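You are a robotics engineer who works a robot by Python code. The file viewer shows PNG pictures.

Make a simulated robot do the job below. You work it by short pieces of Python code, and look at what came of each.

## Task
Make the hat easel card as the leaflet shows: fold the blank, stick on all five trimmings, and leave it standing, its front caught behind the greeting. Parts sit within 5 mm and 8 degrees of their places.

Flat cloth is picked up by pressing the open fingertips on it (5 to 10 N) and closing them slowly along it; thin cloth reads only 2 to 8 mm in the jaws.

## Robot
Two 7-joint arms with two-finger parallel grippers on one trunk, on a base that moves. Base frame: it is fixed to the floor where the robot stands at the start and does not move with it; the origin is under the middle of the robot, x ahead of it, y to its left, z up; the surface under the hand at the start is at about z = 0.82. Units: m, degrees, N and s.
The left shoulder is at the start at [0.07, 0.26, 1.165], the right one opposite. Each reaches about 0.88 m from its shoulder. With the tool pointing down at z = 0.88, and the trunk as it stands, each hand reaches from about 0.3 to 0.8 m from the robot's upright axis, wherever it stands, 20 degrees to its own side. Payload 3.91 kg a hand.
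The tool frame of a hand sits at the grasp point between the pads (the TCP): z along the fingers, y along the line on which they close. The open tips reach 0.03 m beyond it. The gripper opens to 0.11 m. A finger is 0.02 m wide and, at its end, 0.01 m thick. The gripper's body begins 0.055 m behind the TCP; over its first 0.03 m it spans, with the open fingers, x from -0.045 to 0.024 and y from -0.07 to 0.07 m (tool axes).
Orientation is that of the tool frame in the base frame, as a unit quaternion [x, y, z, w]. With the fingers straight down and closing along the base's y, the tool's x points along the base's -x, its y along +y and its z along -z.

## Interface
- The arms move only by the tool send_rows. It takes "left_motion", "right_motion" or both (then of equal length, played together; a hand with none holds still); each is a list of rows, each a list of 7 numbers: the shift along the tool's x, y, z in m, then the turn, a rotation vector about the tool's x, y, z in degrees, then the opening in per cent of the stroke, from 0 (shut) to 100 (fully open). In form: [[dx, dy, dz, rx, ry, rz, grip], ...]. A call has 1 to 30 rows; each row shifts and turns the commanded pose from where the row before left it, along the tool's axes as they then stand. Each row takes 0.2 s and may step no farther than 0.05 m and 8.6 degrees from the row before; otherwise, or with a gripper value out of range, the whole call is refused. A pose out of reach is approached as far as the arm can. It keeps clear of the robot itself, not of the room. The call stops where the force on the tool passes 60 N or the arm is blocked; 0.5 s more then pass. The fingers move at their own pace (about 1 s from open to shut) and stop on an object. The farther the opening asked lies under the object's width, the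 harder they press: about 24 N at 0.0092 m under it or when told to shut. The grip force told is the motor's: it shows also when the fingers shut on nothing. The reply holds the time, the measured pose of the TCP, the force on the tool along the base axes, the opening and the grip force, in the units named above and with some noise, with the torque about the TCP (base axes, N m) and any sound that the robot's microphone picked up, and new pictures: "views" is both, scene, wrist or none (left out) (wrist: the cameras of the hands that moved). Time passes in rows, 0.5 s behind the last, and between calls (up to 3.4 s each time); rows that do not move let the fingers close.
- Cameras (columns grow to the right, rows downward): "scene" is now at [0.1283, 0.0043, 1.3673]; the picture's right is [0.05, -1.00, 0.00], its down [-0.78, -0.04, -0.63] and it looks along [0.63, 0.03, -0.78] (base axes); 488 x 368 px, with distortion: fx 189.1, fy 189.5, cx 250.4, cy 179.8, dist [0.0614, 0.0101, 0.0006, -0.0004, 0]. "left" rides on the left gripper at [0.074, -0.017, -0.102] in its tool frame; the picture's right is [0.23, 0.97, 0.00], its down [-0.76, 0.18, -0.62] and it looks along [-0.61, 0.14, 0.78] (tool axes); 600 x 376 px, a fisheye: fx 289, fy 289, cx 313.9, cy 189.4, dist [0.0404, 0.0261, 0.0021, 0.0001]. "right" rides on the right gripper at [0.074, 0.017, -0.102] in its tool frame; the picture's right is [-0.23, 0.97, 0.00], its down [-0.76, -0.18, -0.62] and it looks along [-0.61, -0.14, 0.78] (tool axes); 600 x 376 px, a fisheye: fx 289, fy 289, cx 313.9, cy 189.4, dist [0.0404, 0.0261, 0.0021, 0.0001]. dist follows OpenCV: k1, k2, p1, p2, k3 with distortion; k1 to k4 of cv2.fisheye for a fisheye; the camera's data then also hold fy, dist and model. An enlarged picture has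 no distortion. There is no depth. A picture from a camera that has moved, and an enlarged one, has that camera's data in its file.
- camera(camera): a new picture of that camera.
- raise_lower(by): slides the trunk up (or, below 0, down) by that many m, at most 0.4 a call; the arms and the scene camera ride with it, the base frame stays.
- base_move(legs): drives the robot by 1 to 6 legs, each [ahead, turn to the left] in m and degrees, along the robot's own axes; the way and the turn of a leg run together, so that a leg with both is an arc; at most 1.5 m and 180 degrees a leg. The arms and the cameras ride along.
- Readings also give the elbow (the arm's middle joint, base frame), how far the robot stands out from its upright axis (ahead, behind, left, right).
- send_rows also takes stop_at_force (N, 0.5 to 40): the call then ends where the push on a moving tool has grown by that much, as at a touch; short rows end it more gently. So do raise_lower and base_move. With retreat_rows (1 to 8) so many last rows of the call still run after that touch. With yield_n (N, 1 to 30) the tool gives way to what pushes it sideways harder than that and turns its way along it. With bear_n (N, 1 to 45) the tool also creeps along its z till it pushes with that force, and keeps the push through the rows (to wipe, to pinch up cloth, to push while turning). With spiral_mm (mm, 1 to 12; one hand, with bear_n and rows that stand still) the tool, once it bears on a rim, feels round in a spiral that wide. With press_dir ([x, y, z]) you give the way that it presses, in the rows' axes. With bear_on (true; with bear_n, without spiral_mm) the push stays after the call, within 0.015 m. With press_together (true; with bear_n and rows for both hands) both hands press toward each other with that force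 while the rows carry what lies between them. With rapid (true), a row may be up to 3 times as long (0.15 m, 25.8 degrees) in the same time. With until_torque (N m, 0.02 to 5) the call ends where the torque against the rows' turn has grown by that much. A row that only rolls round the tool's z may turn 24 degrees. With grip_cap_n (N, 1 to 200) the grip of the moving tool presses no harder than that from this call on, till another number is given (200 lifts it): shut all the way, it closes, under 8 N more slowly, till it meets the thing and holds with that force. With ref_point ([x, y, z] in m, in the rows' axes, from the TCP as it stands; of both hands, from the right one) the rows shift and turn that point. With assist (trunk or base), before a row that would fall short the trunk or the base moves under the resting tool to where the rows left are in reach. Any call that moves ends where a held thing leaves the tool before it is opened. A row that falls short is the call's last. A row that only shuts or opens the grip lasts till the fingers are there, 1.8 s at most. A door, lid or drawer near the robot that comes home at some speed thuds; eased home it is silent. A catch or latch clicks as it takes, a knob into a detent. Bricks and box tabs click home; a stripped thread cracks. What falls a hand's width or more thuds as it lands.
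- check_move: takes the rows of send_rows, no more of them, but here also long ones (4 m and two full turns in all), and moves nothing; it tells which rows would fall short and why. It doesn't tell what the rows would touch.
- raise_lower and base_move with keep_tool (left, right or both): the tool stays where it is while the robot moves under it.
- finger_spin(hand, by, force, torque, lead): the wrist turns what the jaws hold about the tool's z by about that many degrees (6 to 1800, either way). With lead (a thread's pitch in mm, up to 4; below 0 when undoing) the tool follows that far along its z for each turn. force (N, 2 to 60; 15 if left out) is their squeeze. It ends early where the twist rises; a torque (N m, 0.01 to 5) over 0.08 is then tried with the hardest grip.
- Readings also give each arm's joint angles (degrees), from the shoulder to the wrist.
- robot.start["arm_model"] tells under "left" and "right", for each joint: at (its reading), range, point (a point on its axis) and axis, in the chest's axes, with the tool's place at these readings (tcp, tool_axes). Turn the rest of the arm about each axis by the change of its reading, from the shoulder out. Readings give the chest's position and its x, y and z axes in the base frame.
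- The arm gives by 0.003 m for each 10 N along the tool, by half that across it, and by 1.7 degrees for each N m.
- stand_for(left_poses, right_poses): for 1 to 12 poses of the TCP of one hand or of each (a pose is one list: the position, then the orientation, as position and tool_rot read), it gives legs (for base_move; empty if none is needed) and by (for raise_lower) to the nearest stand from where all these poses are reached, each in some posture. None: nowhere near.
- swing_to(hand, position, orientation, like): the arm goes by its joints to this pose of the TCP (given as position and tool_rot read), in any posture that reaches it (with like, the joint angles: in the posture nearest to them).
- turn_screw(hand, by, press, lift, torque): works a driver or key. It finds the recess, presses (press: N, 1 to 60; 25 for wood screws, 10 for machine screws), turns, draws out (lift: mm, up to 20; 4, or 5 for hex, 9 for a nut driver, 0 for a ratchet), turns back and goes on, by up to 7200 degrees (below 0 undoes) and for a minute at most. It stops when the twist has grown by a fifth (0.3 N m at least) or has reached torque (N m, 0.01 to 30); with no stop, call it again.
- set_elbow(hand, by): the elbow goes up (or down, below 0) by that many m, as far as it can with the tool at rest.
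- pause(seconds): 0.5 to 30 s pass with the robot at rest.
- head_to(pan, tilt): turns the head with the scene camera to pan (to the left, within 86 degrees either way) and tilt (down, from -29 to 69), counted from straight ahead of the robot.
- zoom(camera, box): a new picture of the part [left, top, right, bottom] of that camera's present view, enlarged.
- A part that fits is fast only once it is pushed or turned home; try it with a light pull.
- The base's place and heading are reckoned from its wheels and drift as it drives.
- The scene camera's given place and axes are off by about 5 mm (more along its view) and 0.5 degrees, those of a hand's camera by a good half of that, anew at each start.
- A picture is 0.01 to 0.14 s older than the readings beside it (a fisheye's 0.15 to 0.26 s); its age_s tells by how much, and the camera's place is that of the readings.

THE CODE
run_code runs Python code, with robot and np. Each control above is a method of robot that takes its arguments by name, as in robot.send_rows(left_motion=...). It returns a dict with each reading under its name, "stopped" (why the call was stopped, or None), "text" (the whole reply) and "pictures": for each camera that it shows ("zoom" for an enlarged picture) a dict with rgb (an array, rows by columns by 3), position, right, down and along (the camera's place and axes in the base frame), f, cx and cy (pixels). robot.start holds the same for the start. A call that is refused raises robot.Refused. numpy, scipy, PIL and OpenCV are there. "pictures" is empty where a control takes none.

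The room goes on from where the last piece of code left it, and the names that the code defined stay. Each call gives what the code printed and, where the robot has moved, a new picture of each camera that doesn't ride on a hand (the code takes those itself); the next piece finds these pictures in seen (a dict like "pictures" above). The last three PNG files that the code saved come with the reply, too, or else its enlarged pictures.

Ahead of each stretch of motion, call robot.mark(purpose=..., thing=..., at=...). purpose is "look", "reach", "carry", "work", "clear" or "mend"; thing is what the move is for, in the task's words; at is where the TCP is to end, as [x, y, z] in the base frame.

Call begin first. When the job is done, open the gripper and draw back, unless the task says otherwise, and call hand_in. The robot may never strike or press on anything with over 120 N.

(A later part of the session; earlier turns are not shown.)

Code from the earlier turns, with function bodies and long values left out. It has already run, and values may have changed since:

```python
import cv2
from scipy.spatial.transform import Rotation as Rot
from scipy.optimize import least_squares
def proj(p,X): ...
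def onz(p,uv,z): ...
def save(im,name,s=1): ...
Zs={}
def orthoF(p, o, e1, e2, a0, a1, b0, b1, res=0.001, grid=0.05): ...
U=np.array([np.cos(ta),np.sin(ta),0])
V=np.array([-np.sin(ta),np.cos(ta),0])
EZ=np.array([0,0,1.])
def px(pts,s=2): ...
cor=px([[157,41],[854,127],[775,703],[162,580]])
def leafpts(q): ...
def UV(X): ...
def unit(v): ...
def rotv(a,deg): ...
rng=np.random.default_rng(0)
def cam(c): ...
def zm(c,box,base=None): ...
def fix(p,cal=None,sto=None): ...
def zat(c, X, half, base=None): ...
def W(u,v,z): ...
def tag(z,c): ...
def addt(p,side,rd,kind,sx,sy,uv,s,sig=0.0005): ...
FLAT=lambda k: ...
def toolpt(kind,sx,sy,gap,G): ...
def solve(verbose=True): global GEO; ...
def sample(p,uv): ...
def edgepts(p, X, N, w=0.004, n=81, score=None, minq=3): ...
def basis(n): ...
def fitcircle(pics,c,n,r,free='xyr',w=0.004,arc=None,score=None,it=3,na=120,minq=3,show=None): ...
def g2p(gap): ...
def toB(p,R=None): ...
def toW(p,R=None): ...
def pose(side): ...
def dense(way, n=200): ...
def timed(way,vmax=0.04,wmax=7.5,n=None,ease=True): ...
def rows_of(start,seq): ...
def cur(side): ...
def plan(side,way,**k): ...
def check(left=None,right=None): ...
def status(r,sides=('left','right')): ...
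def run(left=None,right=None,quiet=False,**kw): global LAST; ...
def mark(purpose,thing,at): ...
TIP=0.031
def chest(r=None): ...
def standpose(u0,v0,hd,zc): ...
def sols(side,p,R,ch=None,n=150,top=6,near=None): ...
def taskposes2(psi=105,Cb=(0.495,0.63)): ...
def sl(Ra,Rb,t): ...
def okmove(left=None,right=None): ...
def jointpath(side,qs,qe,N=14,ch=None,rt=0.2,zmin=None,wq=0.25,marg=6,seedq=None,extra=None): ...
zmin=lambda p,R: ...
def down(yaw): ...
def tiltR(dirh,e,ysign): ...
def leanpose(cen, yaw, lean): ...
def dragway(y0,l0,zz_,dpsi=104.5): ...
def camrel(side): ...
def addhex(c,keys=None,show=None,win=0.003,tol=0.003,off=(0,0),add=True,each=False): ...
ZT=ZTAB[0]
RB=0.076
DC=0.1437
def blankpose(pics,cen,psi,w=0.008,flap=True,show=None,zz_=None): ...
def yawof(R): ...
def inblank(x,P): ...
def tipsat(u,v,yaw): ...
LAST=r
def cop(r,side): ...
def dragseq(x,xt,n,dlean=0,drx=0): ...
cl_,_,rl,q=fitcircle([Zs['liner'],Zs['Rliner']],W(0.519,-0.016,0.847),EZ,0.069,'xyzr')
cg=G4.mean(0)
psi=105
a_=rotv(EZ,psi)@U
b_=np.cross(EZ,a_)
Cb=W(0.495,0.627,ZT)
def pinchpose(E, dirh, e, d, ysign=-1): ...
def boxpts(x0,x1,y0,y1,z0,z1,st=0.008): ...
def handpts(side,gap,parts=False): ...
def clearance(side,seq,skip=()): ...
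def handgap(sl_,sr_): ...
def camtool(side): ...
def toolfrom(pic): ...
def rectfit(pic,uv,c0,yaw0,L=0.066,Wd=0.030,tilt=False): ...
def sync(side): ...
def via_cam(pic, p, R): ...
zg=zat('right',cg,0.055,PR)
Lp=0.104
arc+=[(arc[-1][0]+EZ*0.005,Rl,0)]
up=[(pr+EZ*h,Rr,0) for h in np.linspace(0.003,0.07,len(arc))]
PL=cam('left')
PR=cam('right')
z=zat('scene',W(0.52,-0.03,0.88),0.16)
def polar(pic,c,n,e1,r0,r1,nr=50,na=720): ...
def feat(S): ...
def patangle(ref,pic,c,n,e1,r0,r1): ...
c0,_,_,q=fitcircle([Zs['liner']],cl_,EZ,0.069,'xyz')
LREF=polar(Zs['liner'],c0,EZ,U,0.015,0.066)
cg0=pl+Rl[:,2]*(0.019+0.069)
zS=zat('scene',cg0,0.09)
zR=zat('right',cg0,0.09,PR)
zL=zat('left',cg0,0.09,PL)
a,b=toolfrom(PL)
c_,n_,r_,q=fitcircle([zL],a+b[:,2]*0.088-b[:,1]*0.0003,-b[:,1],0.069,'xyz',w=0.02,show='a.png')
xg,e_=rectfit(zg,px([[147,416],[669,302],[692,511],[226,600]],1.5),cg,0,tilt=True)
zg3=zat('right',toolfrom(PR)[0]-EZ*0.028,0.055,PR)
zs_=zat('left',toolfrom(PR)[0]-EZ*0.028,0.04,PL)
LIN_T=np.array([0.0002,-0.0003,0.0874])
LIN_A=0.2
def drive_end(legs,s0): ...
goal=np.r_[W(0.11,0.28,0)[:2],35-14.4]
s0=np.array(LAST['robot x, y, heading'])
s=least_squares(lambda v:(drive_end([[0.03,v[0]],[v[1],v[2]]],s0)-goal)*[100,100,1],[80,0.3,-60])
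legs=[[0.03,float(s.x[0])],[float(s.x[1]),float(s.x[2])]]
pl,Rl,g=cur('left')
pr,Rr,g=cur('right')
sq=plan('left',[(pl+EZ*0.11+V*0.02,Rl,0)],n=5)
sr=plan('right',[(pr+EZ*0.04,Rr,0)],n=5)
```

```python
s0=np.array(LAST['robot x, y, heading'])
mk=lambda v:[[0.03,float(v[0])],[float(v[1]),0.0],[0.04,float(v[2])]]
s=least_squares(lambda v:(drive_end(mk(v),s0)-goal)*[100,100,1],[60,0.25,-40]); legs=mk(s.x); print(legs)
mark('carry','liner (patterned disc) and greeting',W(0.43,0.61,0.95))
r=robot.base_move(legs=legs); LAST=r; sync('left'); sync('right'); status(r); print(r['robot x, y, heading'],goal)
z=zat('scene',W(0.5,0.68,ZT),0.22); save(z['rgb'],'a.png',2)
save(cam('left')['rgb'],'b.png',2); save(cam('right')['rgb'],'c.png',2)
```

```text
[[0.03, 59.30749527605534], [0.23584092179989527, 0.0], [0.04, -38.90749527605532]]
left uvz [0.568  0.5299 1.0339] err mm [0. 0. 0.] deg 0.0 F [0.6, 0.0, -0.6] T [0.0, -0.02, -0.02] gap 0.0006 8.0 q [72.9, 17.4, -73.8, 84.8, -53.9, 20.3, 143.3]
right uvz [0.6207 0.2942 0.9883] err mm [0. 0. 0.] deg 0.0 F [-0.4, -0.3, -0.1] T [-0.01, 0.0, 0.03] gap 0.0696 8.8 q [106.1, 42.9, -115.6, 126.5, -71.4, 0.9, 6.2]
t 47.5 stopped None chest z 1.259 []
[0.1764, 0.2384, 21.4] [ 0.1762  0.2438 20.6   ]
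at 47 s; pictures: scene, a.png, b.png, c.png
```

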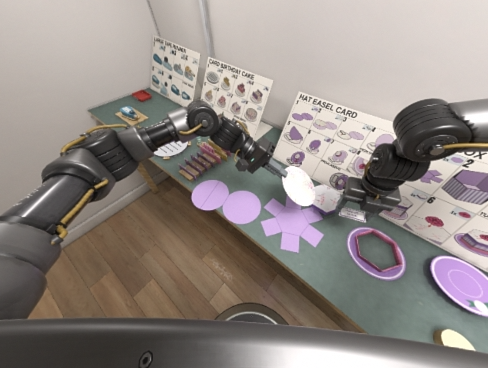

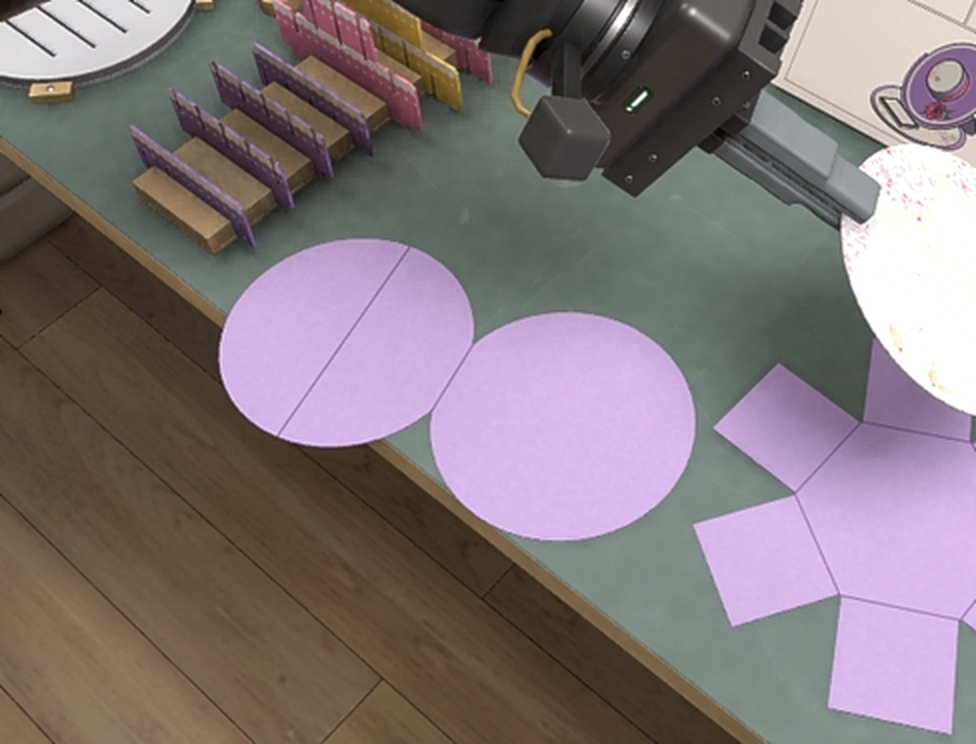

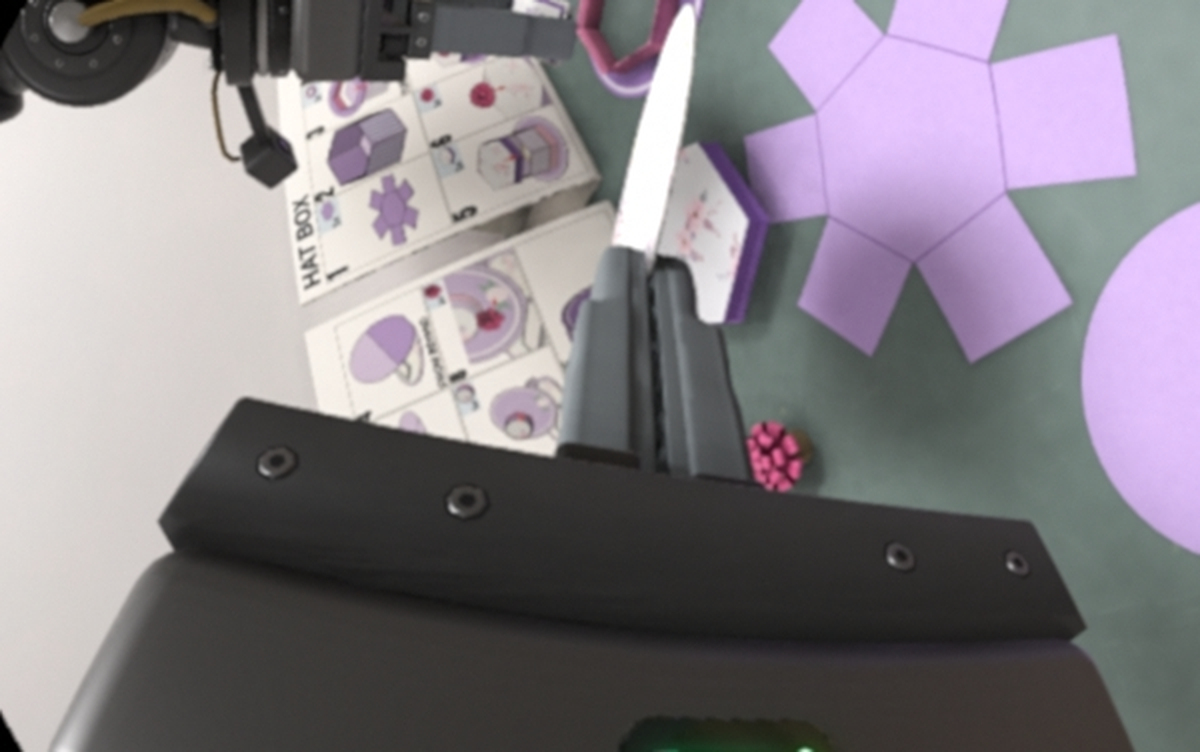

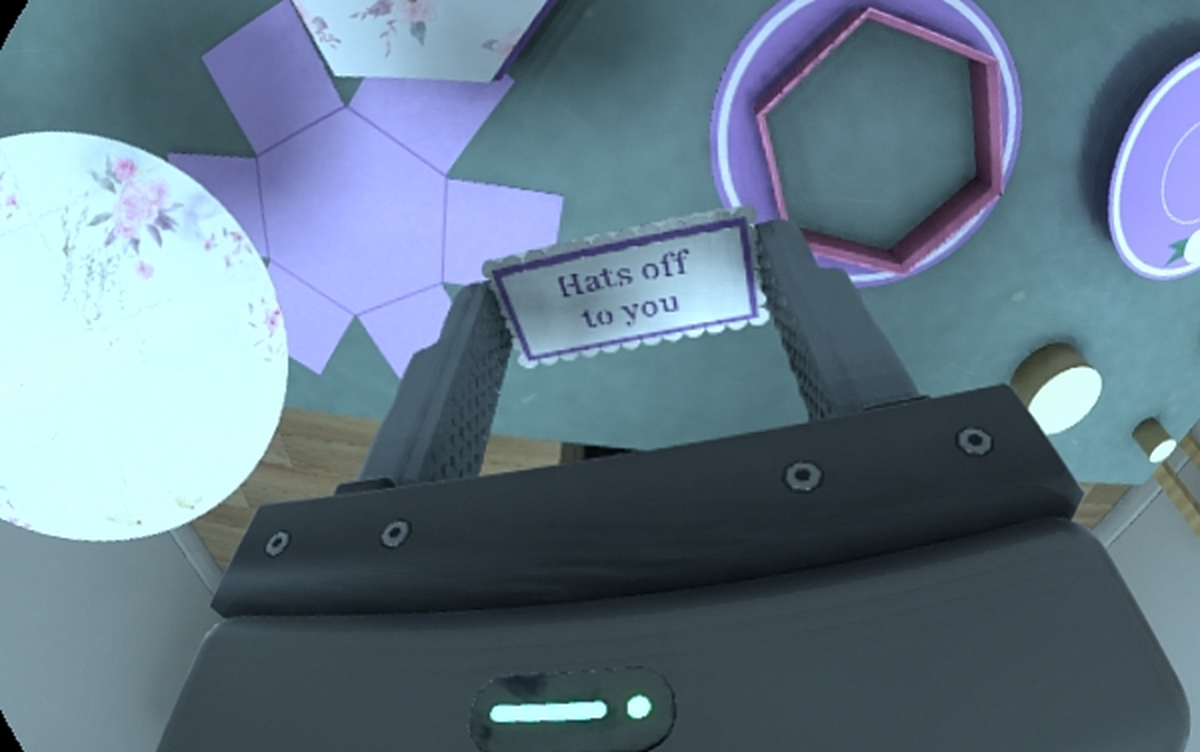

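```python
def blankpose(pics,cen,psi,w=0.008,flap=True,show=None,zz_=None,freez=False,minq=1.2):
    zz_=ZT+0.0007 if zz_ is None else zz_; x=np.array([*UV(cen)[:2],psi,zz_],float); an=np.radians(np.linspace(22,338,100))
    def model(x):
        a=rotv(EZ,x[2])@U; b=np.cross(EZ,a); C=W(x[0],x[1],x[3]); N1=np.cos(an)[:,None]*a+np.sin(an)[:,None]*b
        return [(C,N1)]+([(C+a*DC,-N1)] if flap else [])
    for it in range(4):
        E=[]
        for p in pics:
            for j,(C,N) in enumerate(model(x)):
                uv,ok,tt=edgepts(p,C+RB*N,N,w=[w,w/2,0.002,0.002][it],score=(lambda S:S[...,2]) ,minq=minq)
                if len(uv): E.append((j,fix(p),uv))
        def f(x):
            m=model(x); return np.r_[np.concatenate([np.linalg.norm(onz(p,uv,x[3])-m[j][0],axis=1)-RB for j,p,uv in E]),(x[2]-psi)*1e-7,(x[3]-zz_)*(1e-4 if freez else 100)]
        s=least_squares(f,x,loss='cauchy',f_scale=0.0003 if it>1 else 0.002,x_scale=[0.001,0.001,0.5,0.001]); x=s.x
    if show:
        p=pics[0]; im=cv2.resize(p['rgb'],None,fx=2,fy=2,interpolation=cv2.INTER_CUBIC)
        for C,N in model(x):
            for q in proj(fix(p),C+RB*N): cv2.circle(im,tuple(int(round(t_)) for t_ in (q+.5)*2-.5),1,(255,0,0),-1)
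        save(im,show)
    print('blank',x,'n',len(s.fun),'inl',(np.abs(s.fun)<0.0004).sum()); return x
z=zat('scene',W(0.48,0.69,ZT),0.17)
x=blankpose([z],W(0.495,0.627,ZT),105,w=0.015); xf=blankpose([z],W(x[0],x[1],ZT),x[2],freez=True)
save(orthoF(fix(z),[0,0,ZT+0.0007],U,V,0.35,0.62,0.5,0.88,res=0.0004,grid=0.02),'a.png')
Zs['leaf2']=zm('scene',[265,85,400,215]); save(Zs['leaf2']['rgb'],'b.png',2)
```

```text
blank [  0.4948   0.6247 105.127    0.8186] n 202 inl 165
blank [  0.4943   0.6242 105.1221   0.8197] n 202 inl 184
at 47 s; pictures: a.png, b.png
```

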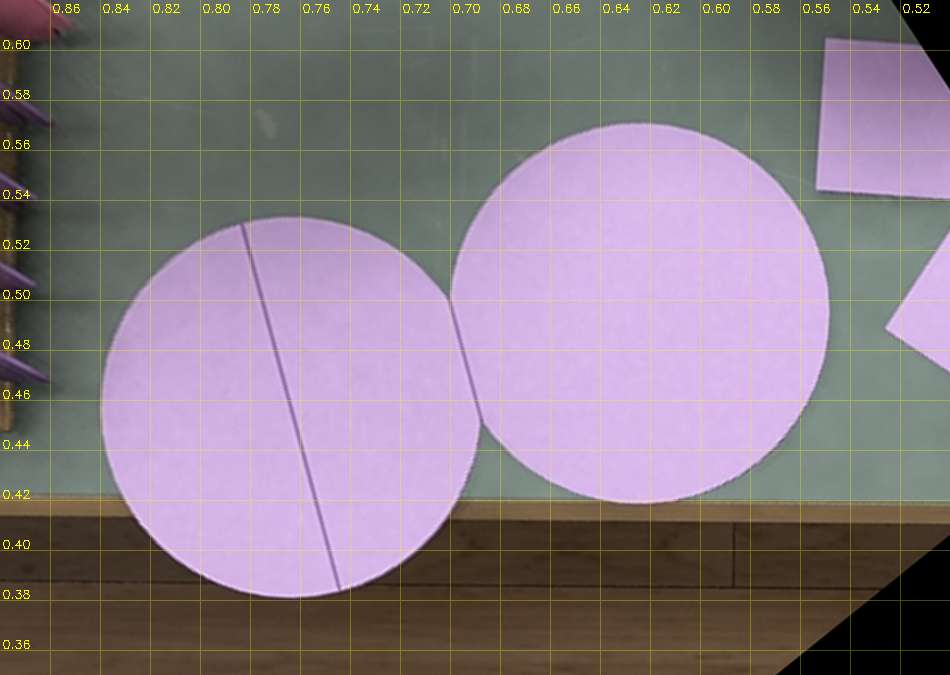

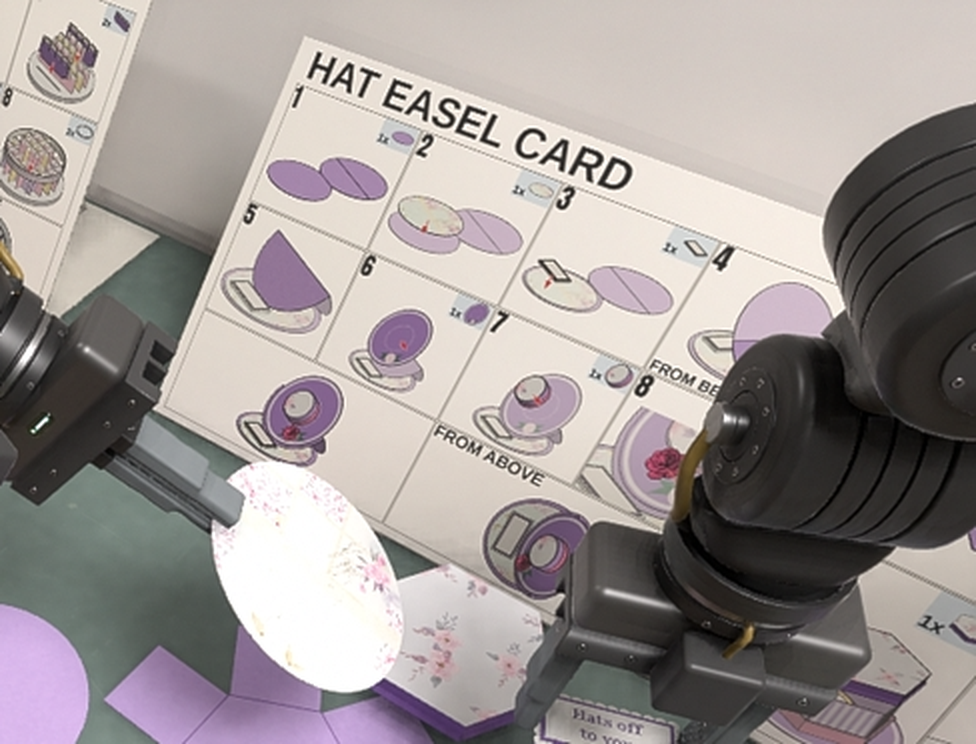

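```python
s=least_squares(lambda q:(proj(fix(Zs['leaf']),leafpts(q)[0]+EZ*(ZT-0.82))-cor).ravel(),[0.93,0.46,-0.25,0.5,0.42,0.297]); print(s.x,np.degrees(s.x[2:4]),s.fun)
_,Lo,Le1,Le2=leafpts(s.x); Lo=Lo+EZ*(ZT-0.82)
def leafimg(c,a0,a1,b0,b1,res=0.0002,n=3):
    base=cam(c); acc=0; cen=Lo+Le1*(a0+a1)/2+Le2*(b0+b1)/2
    for i in range(n):
        z=zat(c,cen,max(a1-a0,b1-b0)*0.62,base); acc=acc+orthoF(fix(z),Lo,Le1,-Le2,a0,a1,-b1,-b0,res=res,grid=0).astype(float)
    return (acc/n).astype(np.uint8)
imA2=leafimg('scene',0.0,0.09,0.262,0.352,res=0.0001); save(imA2,'a.png')
im5=leafimg('scene',0.088,0.178,0.008,0.108,res=0.0001); save(im5,'b.png')
imF2=leafimg('scene',0.0,0.09,0.06,0.15,res=0.0001); save(imF2,'c.png')
```

```text
[ 0.9443  0.4726 -0.2522  0.5251  0.4218  0.3011] [-14.4518  30.0853] [-0.3146  0.3554  0.6464 -0.2331 -0.6926 -0.1141  0.3042  0.0133]
at 47 s; pictures: a.png, b.png, c.png
```

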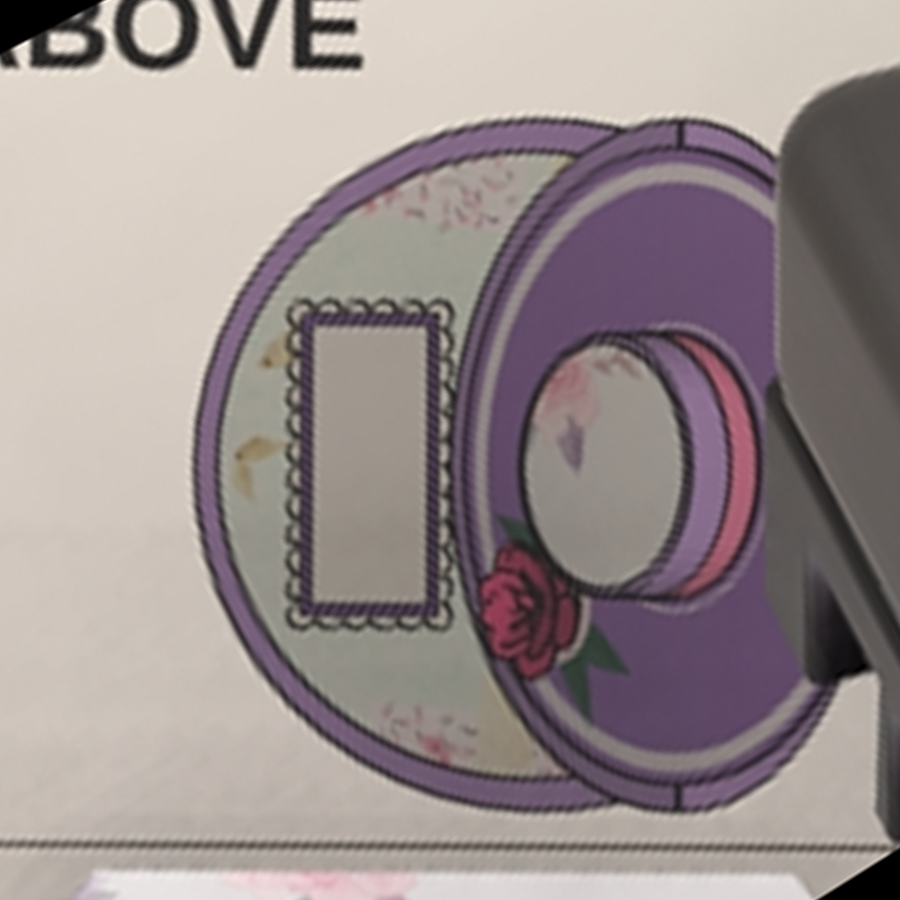

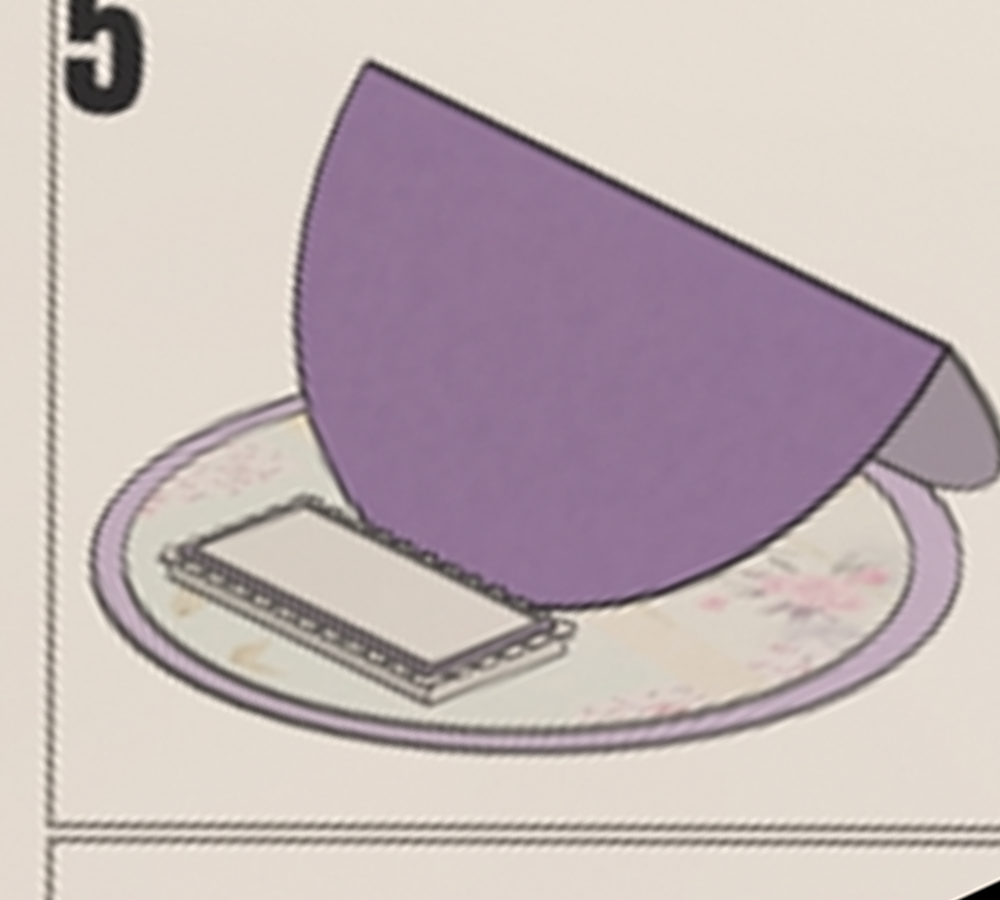

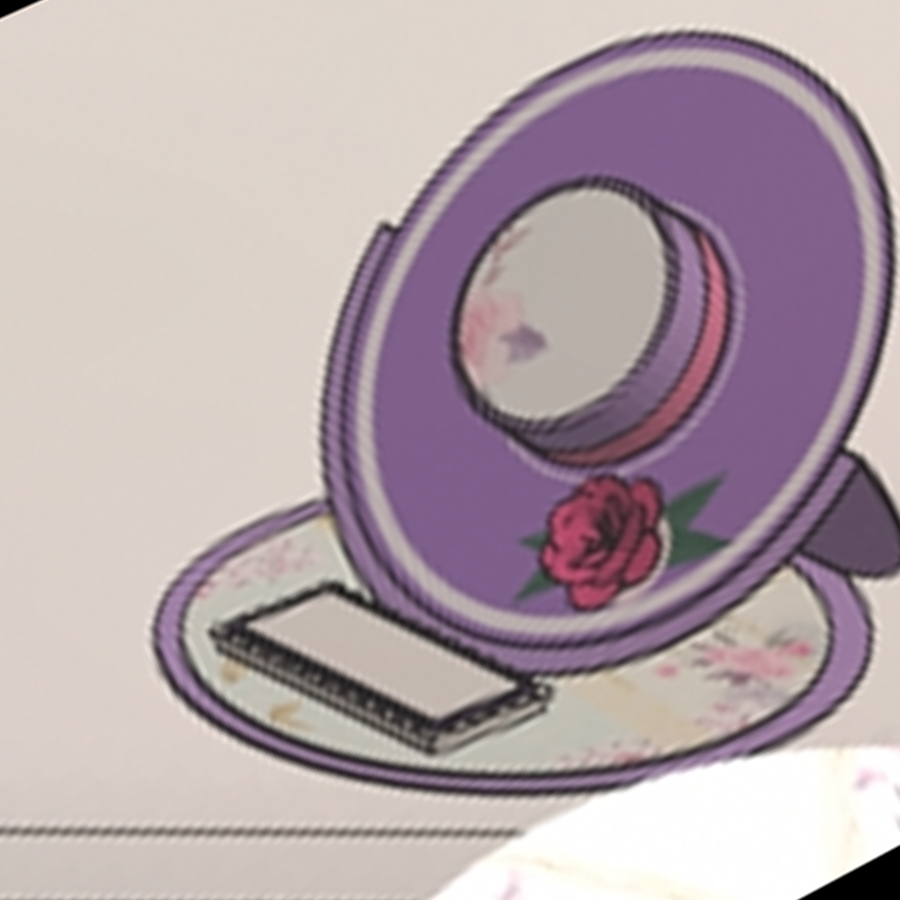

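```python
def setcard(x):
    global Cb,a_,b_,psi
    psi=x[2]; a_=rotv(EZ,psi)@U; b_=np.cross(EZ,a_); Cb=W(x[0],x[1],x[3])
def card(P): P=np.asarray(P)-Cb; return (np.stack([P@a_,P@b_,P[...,2]],-1)*1000).round(1)
setcard(xf)
E_=38
def linerpose(h):
    R=tiltR(-b_,E_,-1); R=rotv(R[:,1],LIN_A)@R
    far=Cb-a_*0.002-b_*0.069+EZ*h; c=far-tiltR(-b_,E_,-1)[:,2]*0.069
    return c-R@LIN_T,R
pP,RP=linerpose(0.012)
pl,Rl,g=cur('left')
sq=plan('left',[((pl+pP)/2+EZ*0.03,sl(Rl,RP,0.55),0),(pP+EZ*0.02,RP,0),(pP,RP,0)]); print(len(sq),okmove(left=sq),clearance('left',sq),handgap(sq,[cur('right')]))
an=np.linspace(0,2*np.pi,36); disc=LIN_T+0.069*np.c_[np.cos(an),0*an,np.sin(an)]
for p,R,g in sq[::2]:
    P=UV(p+disc@R.T); print(P.min(0).round(3),P.max(0).round(3))
```

```text
14 (False, 'left hand would fall short: row 7, 8, 9, 10, 11 (row 7: joint 5, 7 at its end (1 is at the shoulder); short by 0.005 m and 2.0 degrees; another posture of the arm reaches the last pose; with assist the robot looks for a place from which the rows are in reach)') {} 151
[0.527 0.404 0.951] [0.661 0.525 1.024]
[0.527 0.423 0.945] [0.656 0.548 1.02 ]
[0.523 0.446 0.934] [0.645 0.576 1.012]
[0.512 0.473 0.921] [0.628 0.607 1.   ]
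[0.496 0.503 0.907] [0.607 0.641 0.989]
[0.472 0.536 0.888] [0.582 0.674 0.972]
[0.454 0.558 0.845] [0.564 0.694 0.93 ]
at 47 s; pictures: scene
```

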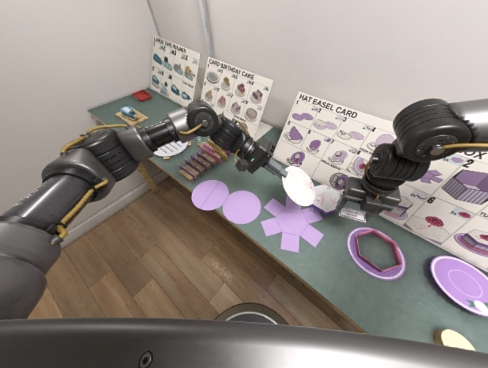

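```python
qs=np.array(LAST['left_joint angles']); S_=sols('left',pP+EZ*0.02,RP,top=6,n=300)
cands=[]
for qe in S_[:4]:
    Q,Pw,Rw=jointpath('left',qs,qe,N=8,zmin=lambda p,R: 0*p[:,2]+pP[2]+0.03,wq=0.15,marg=12)
    sq=plan('left',[(p,R,0) for p,R in zip(Pw[1:],Rw[1:])]+[(pP,RP,0)]); ok,t=okmove(left=sq) if len(sq)<=30 else (False,'long'); print(len(sq),t[:150])
    if ok: cands.append((len(sq),sq))
for i in range(60):
    t_=rng.uniform(0.3,0.7); w=(pl+(pP-pl)*t_+rng.normal(0,0.035,3)*[1,1,0.5]+EZ*0.015,Rot.from_rotvec(rng.normal(0,0.2,3)).as_matrix()@sl(Rl,RP,rng.uniform(0.25,0.75)),0)
    sq=plan('left',[w,(pP+EZ*0.02,RP,0),(pP,RP,0)])
    if len(sq)>20: continue
    ok,t=okmove(left=sq)
    if ok: cands.append((len(sq),sq))
print([c[0] for c in cands])
if cands:
    sq=min(cands,key=lambda c:c[0])[1]; print(clearance('left',sq),handgap(sq,[cur('right')]))
    for p,R,g in sq[::2]:
        P=UV(p+disc@R.T); print(UV(p).round(3),P.min(0).round(3),P.max(0).round(3))
```

```text
[  8.  -1. -13. 131. -69. -83. 155.] margin 13.0 elbow [ 0.15  0.24 -0.37]
   [  71.   24. -128.  131.   64.  -83.  137.] margin 13.0 elbow [ 0.4   0.39 -0.14]
   [ 13.  13. -31. 131. -44. -83. 152.] margin 13.0 elbow [ 0.18  0.33 -0.36]
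   [  54.   31. -101.  131.   35.  -83.  141.] margin 13.0 elbow [ 0.34  0.43 -0.2 ]
   [ 23.  24. -51. 131. -17. -83. 148.] margin 13.0 elbow [ 0.23  0.39 -0.32]
   [  99.  -10. -141.  131.  -78.  -71.  -44.] margin 6.0 elbow [0.44 0.17 0.04]
14 left hand would fall short: row 14 (row 14: joint 7 at its end (1 is at the shoulder); short by 0.011 m and 0.0 degrees; another posture of the arm re
14 every row is in reach
14 every row is in reach
14 every row is in reach
[14, 14, 14, 15, 15, 15, 16, 17]
{} 153
[0.563 0.533 1.029] [0.526 0.404 0.947] [0.661 0.525 1.019]
[0.538 0.544 1.008] [0.521 0.423 0.93 ] [0.653 0.548 0.999]
[0.513 0.555 0.989] [0.511 0.445 0.914] [0.64  0.575 0.98 ]
[0.488 0.566 0.974] [0.497 0.471 0.9  ] [0.623 0.605 0.965]
[0.466 0.578 0.965] [0.481 0.499 0.889] [0.602 0.637 0.956]
[0.449 0.593 0.958] [0.464 0.531 0.873] [0.579 0.669 0.948]
[0.442 0.609 0.941] [0.454 0.558 0.845] [0.564 0.694 0.93 ]
at 47 s; pictures: scene
```

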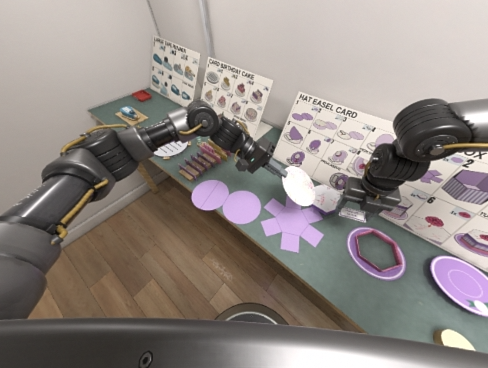

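```python
def laydown(far,R,d0=0.0126,gap=0.014,hend=0.0115,d1=0.007,n=9,D=0.138):
    # lower pad (tool +y) carries the near edge; far edge stays
    dirh=unit(R[:,2]*[1,1,0]); e=np.arcsin(-R[2,2]); th0=e-np.arcsin(gap/2/D); th1=np.arcsin((hend+d1*np.sin(e))/D); out=[]
    for t_ in np.linspace(0,1,n+1)[1:]:
        s_=np.sin(t_*np.pi/2); th=th0+(th1-th0)*s_; d=d0+(d1-d0)*s_
        E=far+D*(-dirh*np.cos(th)+EZ*np.sin(th)); out.append((E-R@[0,gap/2,TIP-d],R,g2p(gap)))
    return out
far=Cb-a_*0.002-b_*0.069
ld=laydown(far,RP); print(okmove(left=sq+ld+[(ld[-1][0]+b_*0.03,RP,13)]),clearance('left',ld))
mark('carry','liner (patterned disc)',pP)
r=run(left=sq)
z=zat('scene',Cb+EZ*0.03,0.13); save(z['rgb'],'a.png',2); PL=cam('left'); save(PL['rgb'],'b.png',2)
```

```text
(False, 'left hand would fall short: row 17 (row 17: joint 3, 7 at its end (1 is at the shoulder); short by 0.012 m and 0.0 degrees; another posture of the arm reaches the last pose; with assist the robot looks for a place from which the rows are in reach)') {'table': (5, 8)}
left uvz [0.4405 0.6086 0.9264] err mm [-1.6  0.4 -1.3] deg 0.35 F [0.7, -0.4, -0.1] T [0.01, 0.01, 0.01] gap 0.0006 8.9 q [55.4, 32.5, -97.3, 128.6, 1.9, -79.8, 171.5]
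t 51.4 stopped None chest z 1.2595 ["left joints allow a turn about the tool's z of: [360.0, -40.0]"]
at 51 s; pictures: scene, a.png, b.png
```

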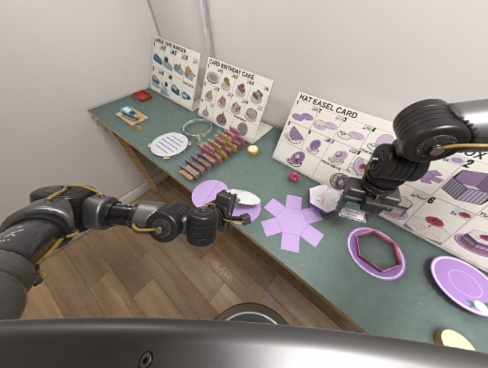

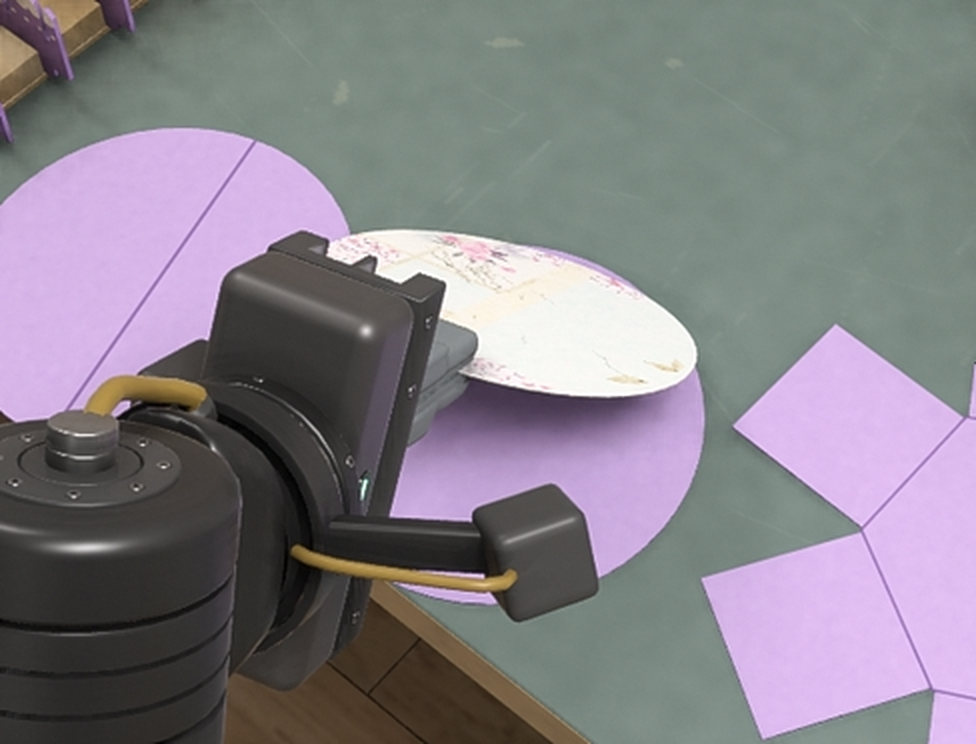

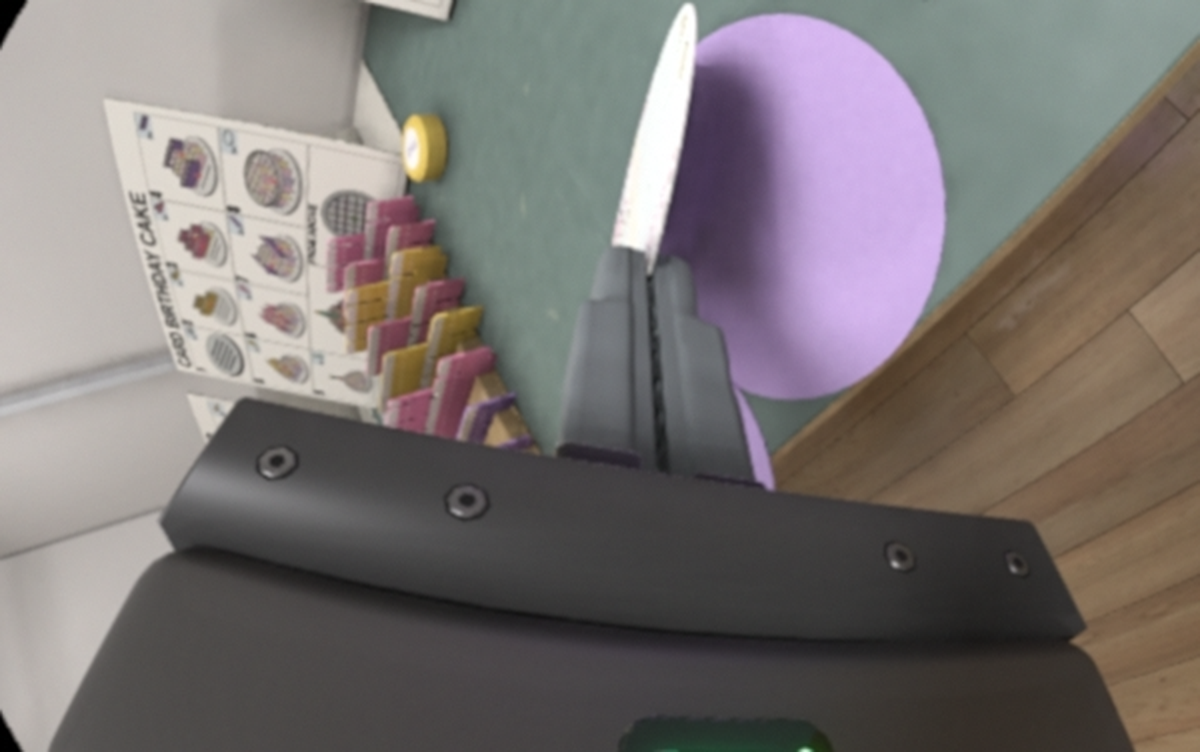

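```python
blue=lambda S:S[...,2]
zL=zat('left',Cb,0.1,PL); cB,_,_,q=fitcircle([zL],Cb,EZ,RB,'xyz',w=0.006,score=blue,minq=1.2,arc=lambda N,i:(N@a_<0.9)); print('base by left cam',card(cB),q)
a,b=toolfrom(PL); print('far edge by left cam, rel. base',card(a+b@(LIN_T+[0,0,0.069]))-card(cB),'tool off',((a-pose('left')[0])*1000).round(1))
cS,_,_,q=fitcircle([z],Cb,EZ,RB,'xy',w=0.004,score=blue,minq=1.2,arc=lambda N,i:(N@a_<0.5)&(N@b_>-0.3)); print('base by scene',card(cS),q)
pl,Rl=pose('left'); green=lambda S:S[...,1]
c_,n_,_,q=fitcircle([z],pl+Rl@LIN_T,-Rl[:,1],0.069,'xyz',w=0.004,score=green,minq=1.2,show='a.png'); print('liner by scene in tool',((c_-pl)@Rl*1000).round(1),q,'far',card(c_+Rl[:,2]*0.069),'by readings',card(pl+Rl@(LIN_T+[0,0,0.069])))
print('pattern',patangle(LREF,z,c_,n_,a_,0.015,0.066))
p0_,R0_=linerpose(0.001)
ld=laydown(far,RP,n=12); print(okmove(left=[(p0_,R0_,0)]+ld+[(ld[-1][0]+b_*0.015,RP,13),(ld[-1][0]+b_*0.03,RP,13)]))
```

```text
base by left cam [-1.6 -3.8  0.6] (91, 70, 0.07)
far edge by left cam, rel. base [  0.2 -66.1   9.6] tool off [ 2.7 -0.2 -0.2]
base by scene [-0.2 -0.1  0. ] (35, 30, 0.11)
liner by scene in tool [ 0.1 -0.9 81.9] (97, 67, 0.33) far [ -1.1 -63.3  14.4] by readings [ -1.2 -67.3  10.5]
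pattern (np.float64(-0.012016644701361656), np.float32(0.6633786))
(True, 'every row is in reach')
at 51 s; pictures: scene, a.png
```

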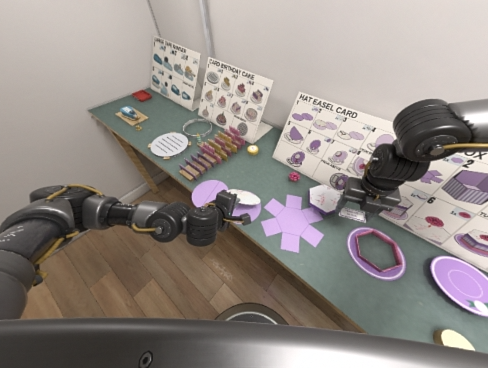

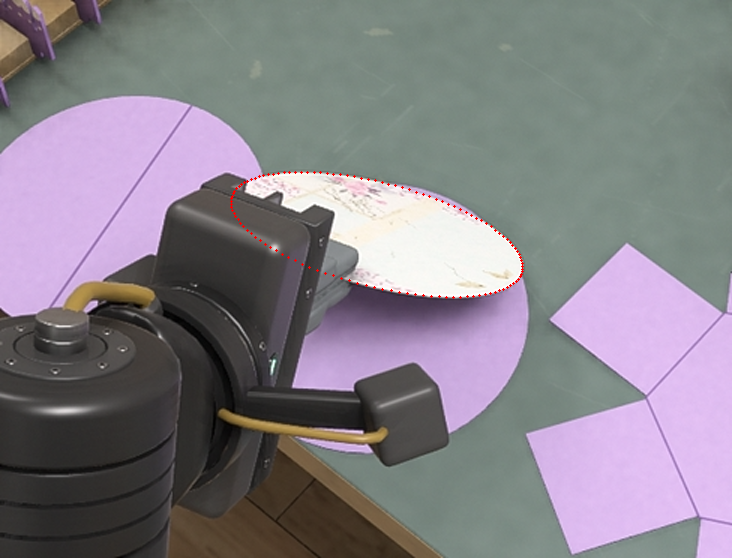

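```python
def overlay(pic,curves,name,s=1.5,cols=((255,0,0),(0,255,0),(0,128,255),(255,255,0))):
    im=cv2.resize(pic['rgb'],None,fx=s,fy=s,interpolation=cv2.INTER_CUBIC); f=fix(pic)
    for C,col in zip(curves,cols*5):
        for q in proj(f,C):
            if np.abs(q).max()<5000: cv2.circle(im,tuple(int(round(t_)) for t_ in (q+.5)*s-.5),1,col,-1)
    save(im,name)
def circ(c,n,r,k=120):
    e1,e2=basis(n); an=np.linspace(0,2*np.pi,k,endpoint=False); return c+r*(np.cos(an)[:,None]*e1+np.sin(an)[:,None]*e2)
zL2=zat('left',a+b@LIN_T,0.085,PL)
overlay(zL2,[circ(a+b@LIN_T,b[:,1],0.069),circ(cB,EZ,RB)],'a.png',2)
for fr in ('xy','xyab'):
    c_,n_,_,q=fitcircle([zL2],a+b@LIN_T,-b[:,1],0.069,fr,w=0.006,score=green,minq=0.3,arc=lambda N,i:(N@b[:,2]>-0.7)&(N@b[:,0]>-0.3)); print(fr,((c_-a)@b*1000).round(1),(n_@b).round(4),q)
```

```text
xy [-0.7 -0.3 91.1] [ 0. -1. -0.] (51, 19, 1.2)
xyab [ 0.  -0.3 85.6] [ 0.0007 -1.     -0.0091] (51, 30, 0.41)
at 51 s; pictures: a.png
```

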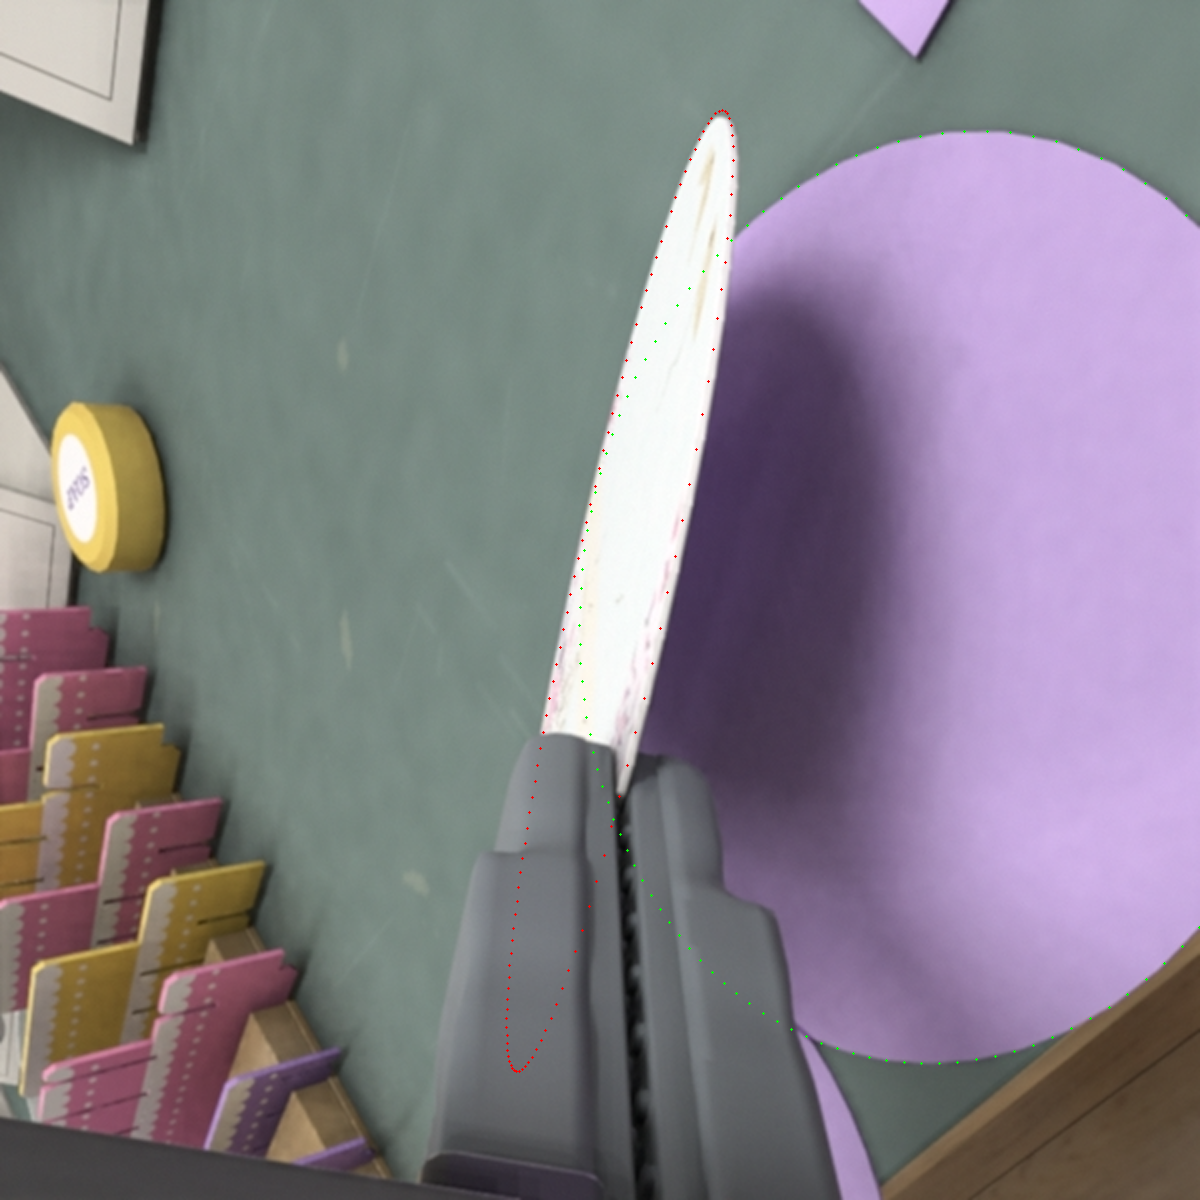

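```python
pc,Rc_,g=cur('left')
tgt=pc-a_*0.0022-b_*0.0027-EZ*0.009
mark('carry','liner (patterned disc)',tgt)
r=run(left=plan('left',[(tgt,Rc_,0)],n=3))
PL=cam('left'); z=zat('scene',Cb+EZ*0.03,0.11); save(z['rgb'],'a.png',2)
def basebycam(pic,arc=None,show=None,w=0.006):
    zz=zat(pic['cam'],Cb,0.1,pic); c,_,_,q=fitcircle([zz],Cb,EZ,RB,'xyz',w=w,score=blue,minq=1.2,arc=arc or (lambda N,i:(N@a_<0.9)),show=show); print('base by',pic['cam'],card(c),q); return c
cB=basebycam(PL); a,b=toolfrom(PL); print('far edge by left cam, rel. base',card(a+b@(LIN_T+[-0.0006,0,0.069]))-card(cB))
pl,Rl=pose('left'); print('by readings',card(pl+Rl@(LIN_T+[0,0,0.069])),Rl@[1,0,0]@b_,np.degrees(np.arcsin(Rl[2])))
overlay(z,[circ(pl+Rl@LIN_T,Rl[:,1],0.069),circ(Cb,EZ,RB),circ(Cb-a_*0.002,EZ,0.069)],'a.png',2)
```

```text
left uvz [0.445  0.6069 0.9173] err mm [-0.4 -0.1 -1.4] deg 0.35 F [-0.1, 0.1, -0.2] T [0.02, 0.03, -0.01] gap 0.0006 8.6 q [61.9, 30.5, -107.7, 126.9, 8.9, -78.9, 173.6]
t 52.5 stopped None chest z 1.2626 ["left joints allow a turn about the tool's z of: [360.0, -120.0]"]
base by left [-0.3 -4.4  1.3] (92, 83, 0.06)
far edge by left cam, rel. base [ -3.  -69.8   1.3]
by readings [ -3.9 -71.2   1.4] -0.003244952215782002 [  0.1718 -51.9322 -38.0673]
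at 53 s; pictures: scene, a.png
```

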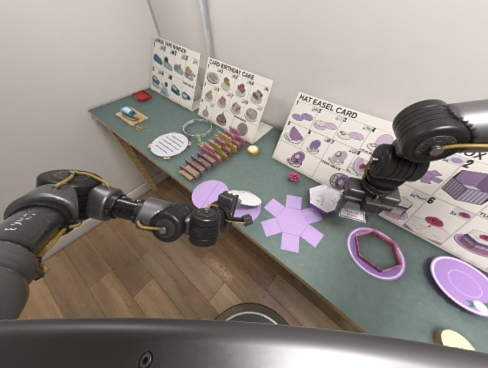

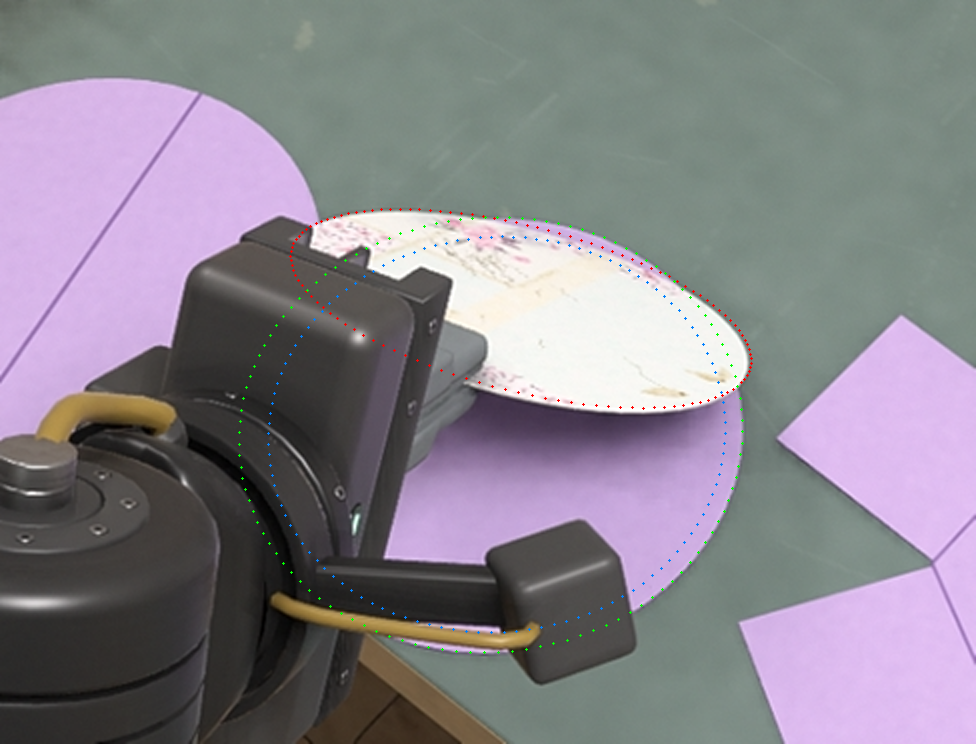

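```python
pc,Rc_,g=cur('left'); pc=pc+a_*0.0008
farC=pc+Rc_@(LIN_T+[0,0,0.069])-EZ*0.0013+b_*0.001
ld=laydown(farC,Rc_,n=12)
seq=[(pc,Rc_,0),(pc,Rc_,g2p(0.014)),(pc,Rc_,g2p(0.014)),(pc,Rc_,g2p(0.014))]+ld
print(okmove(left=seq+[(ld[-1][0]+b_*0.015,Rc_,13)]),[card(p) for p,_,_ in seq[3:6]],card(ld[-1][0]))
mark('carry','liner (patterned disc)',ld[-1][0])
r=run(left=seq)
PL=cam('left'); z=zat('scene',Cb,0.11); save(PL['rgb'],'b.png',2)
overlay(z,[circ(Cb,EZ,RB),circ(Cb-a_*0.002,EZ,0.069)],'a.png',2)
```

```text
(True, 'every row is in reach') [array([-2.9, 51.7, 99.1]), array([-3.1, 57.9, 90.8]), array([-3. , 62.8, 83.6])] [-2.9 81.  37.8]
left uvz [0.4172 0.5989 0.8576] err mm [-0.1 -1.4  0.1] deg 0.28 F [0.5, -0.3, -0.2] T [0.01, 0.02, 0.01] gap 0.0147 0.1 q [9.6, 21.9, -63.6, 122.4, 44.4, -62.4, 92.4]
t 59.1 stopped None chest z 1.2601 ["left joints allow a turn about the tool's z of: [300.0, -100.0]"]
at 59 s; pictures: scene, b.png, a.png
```

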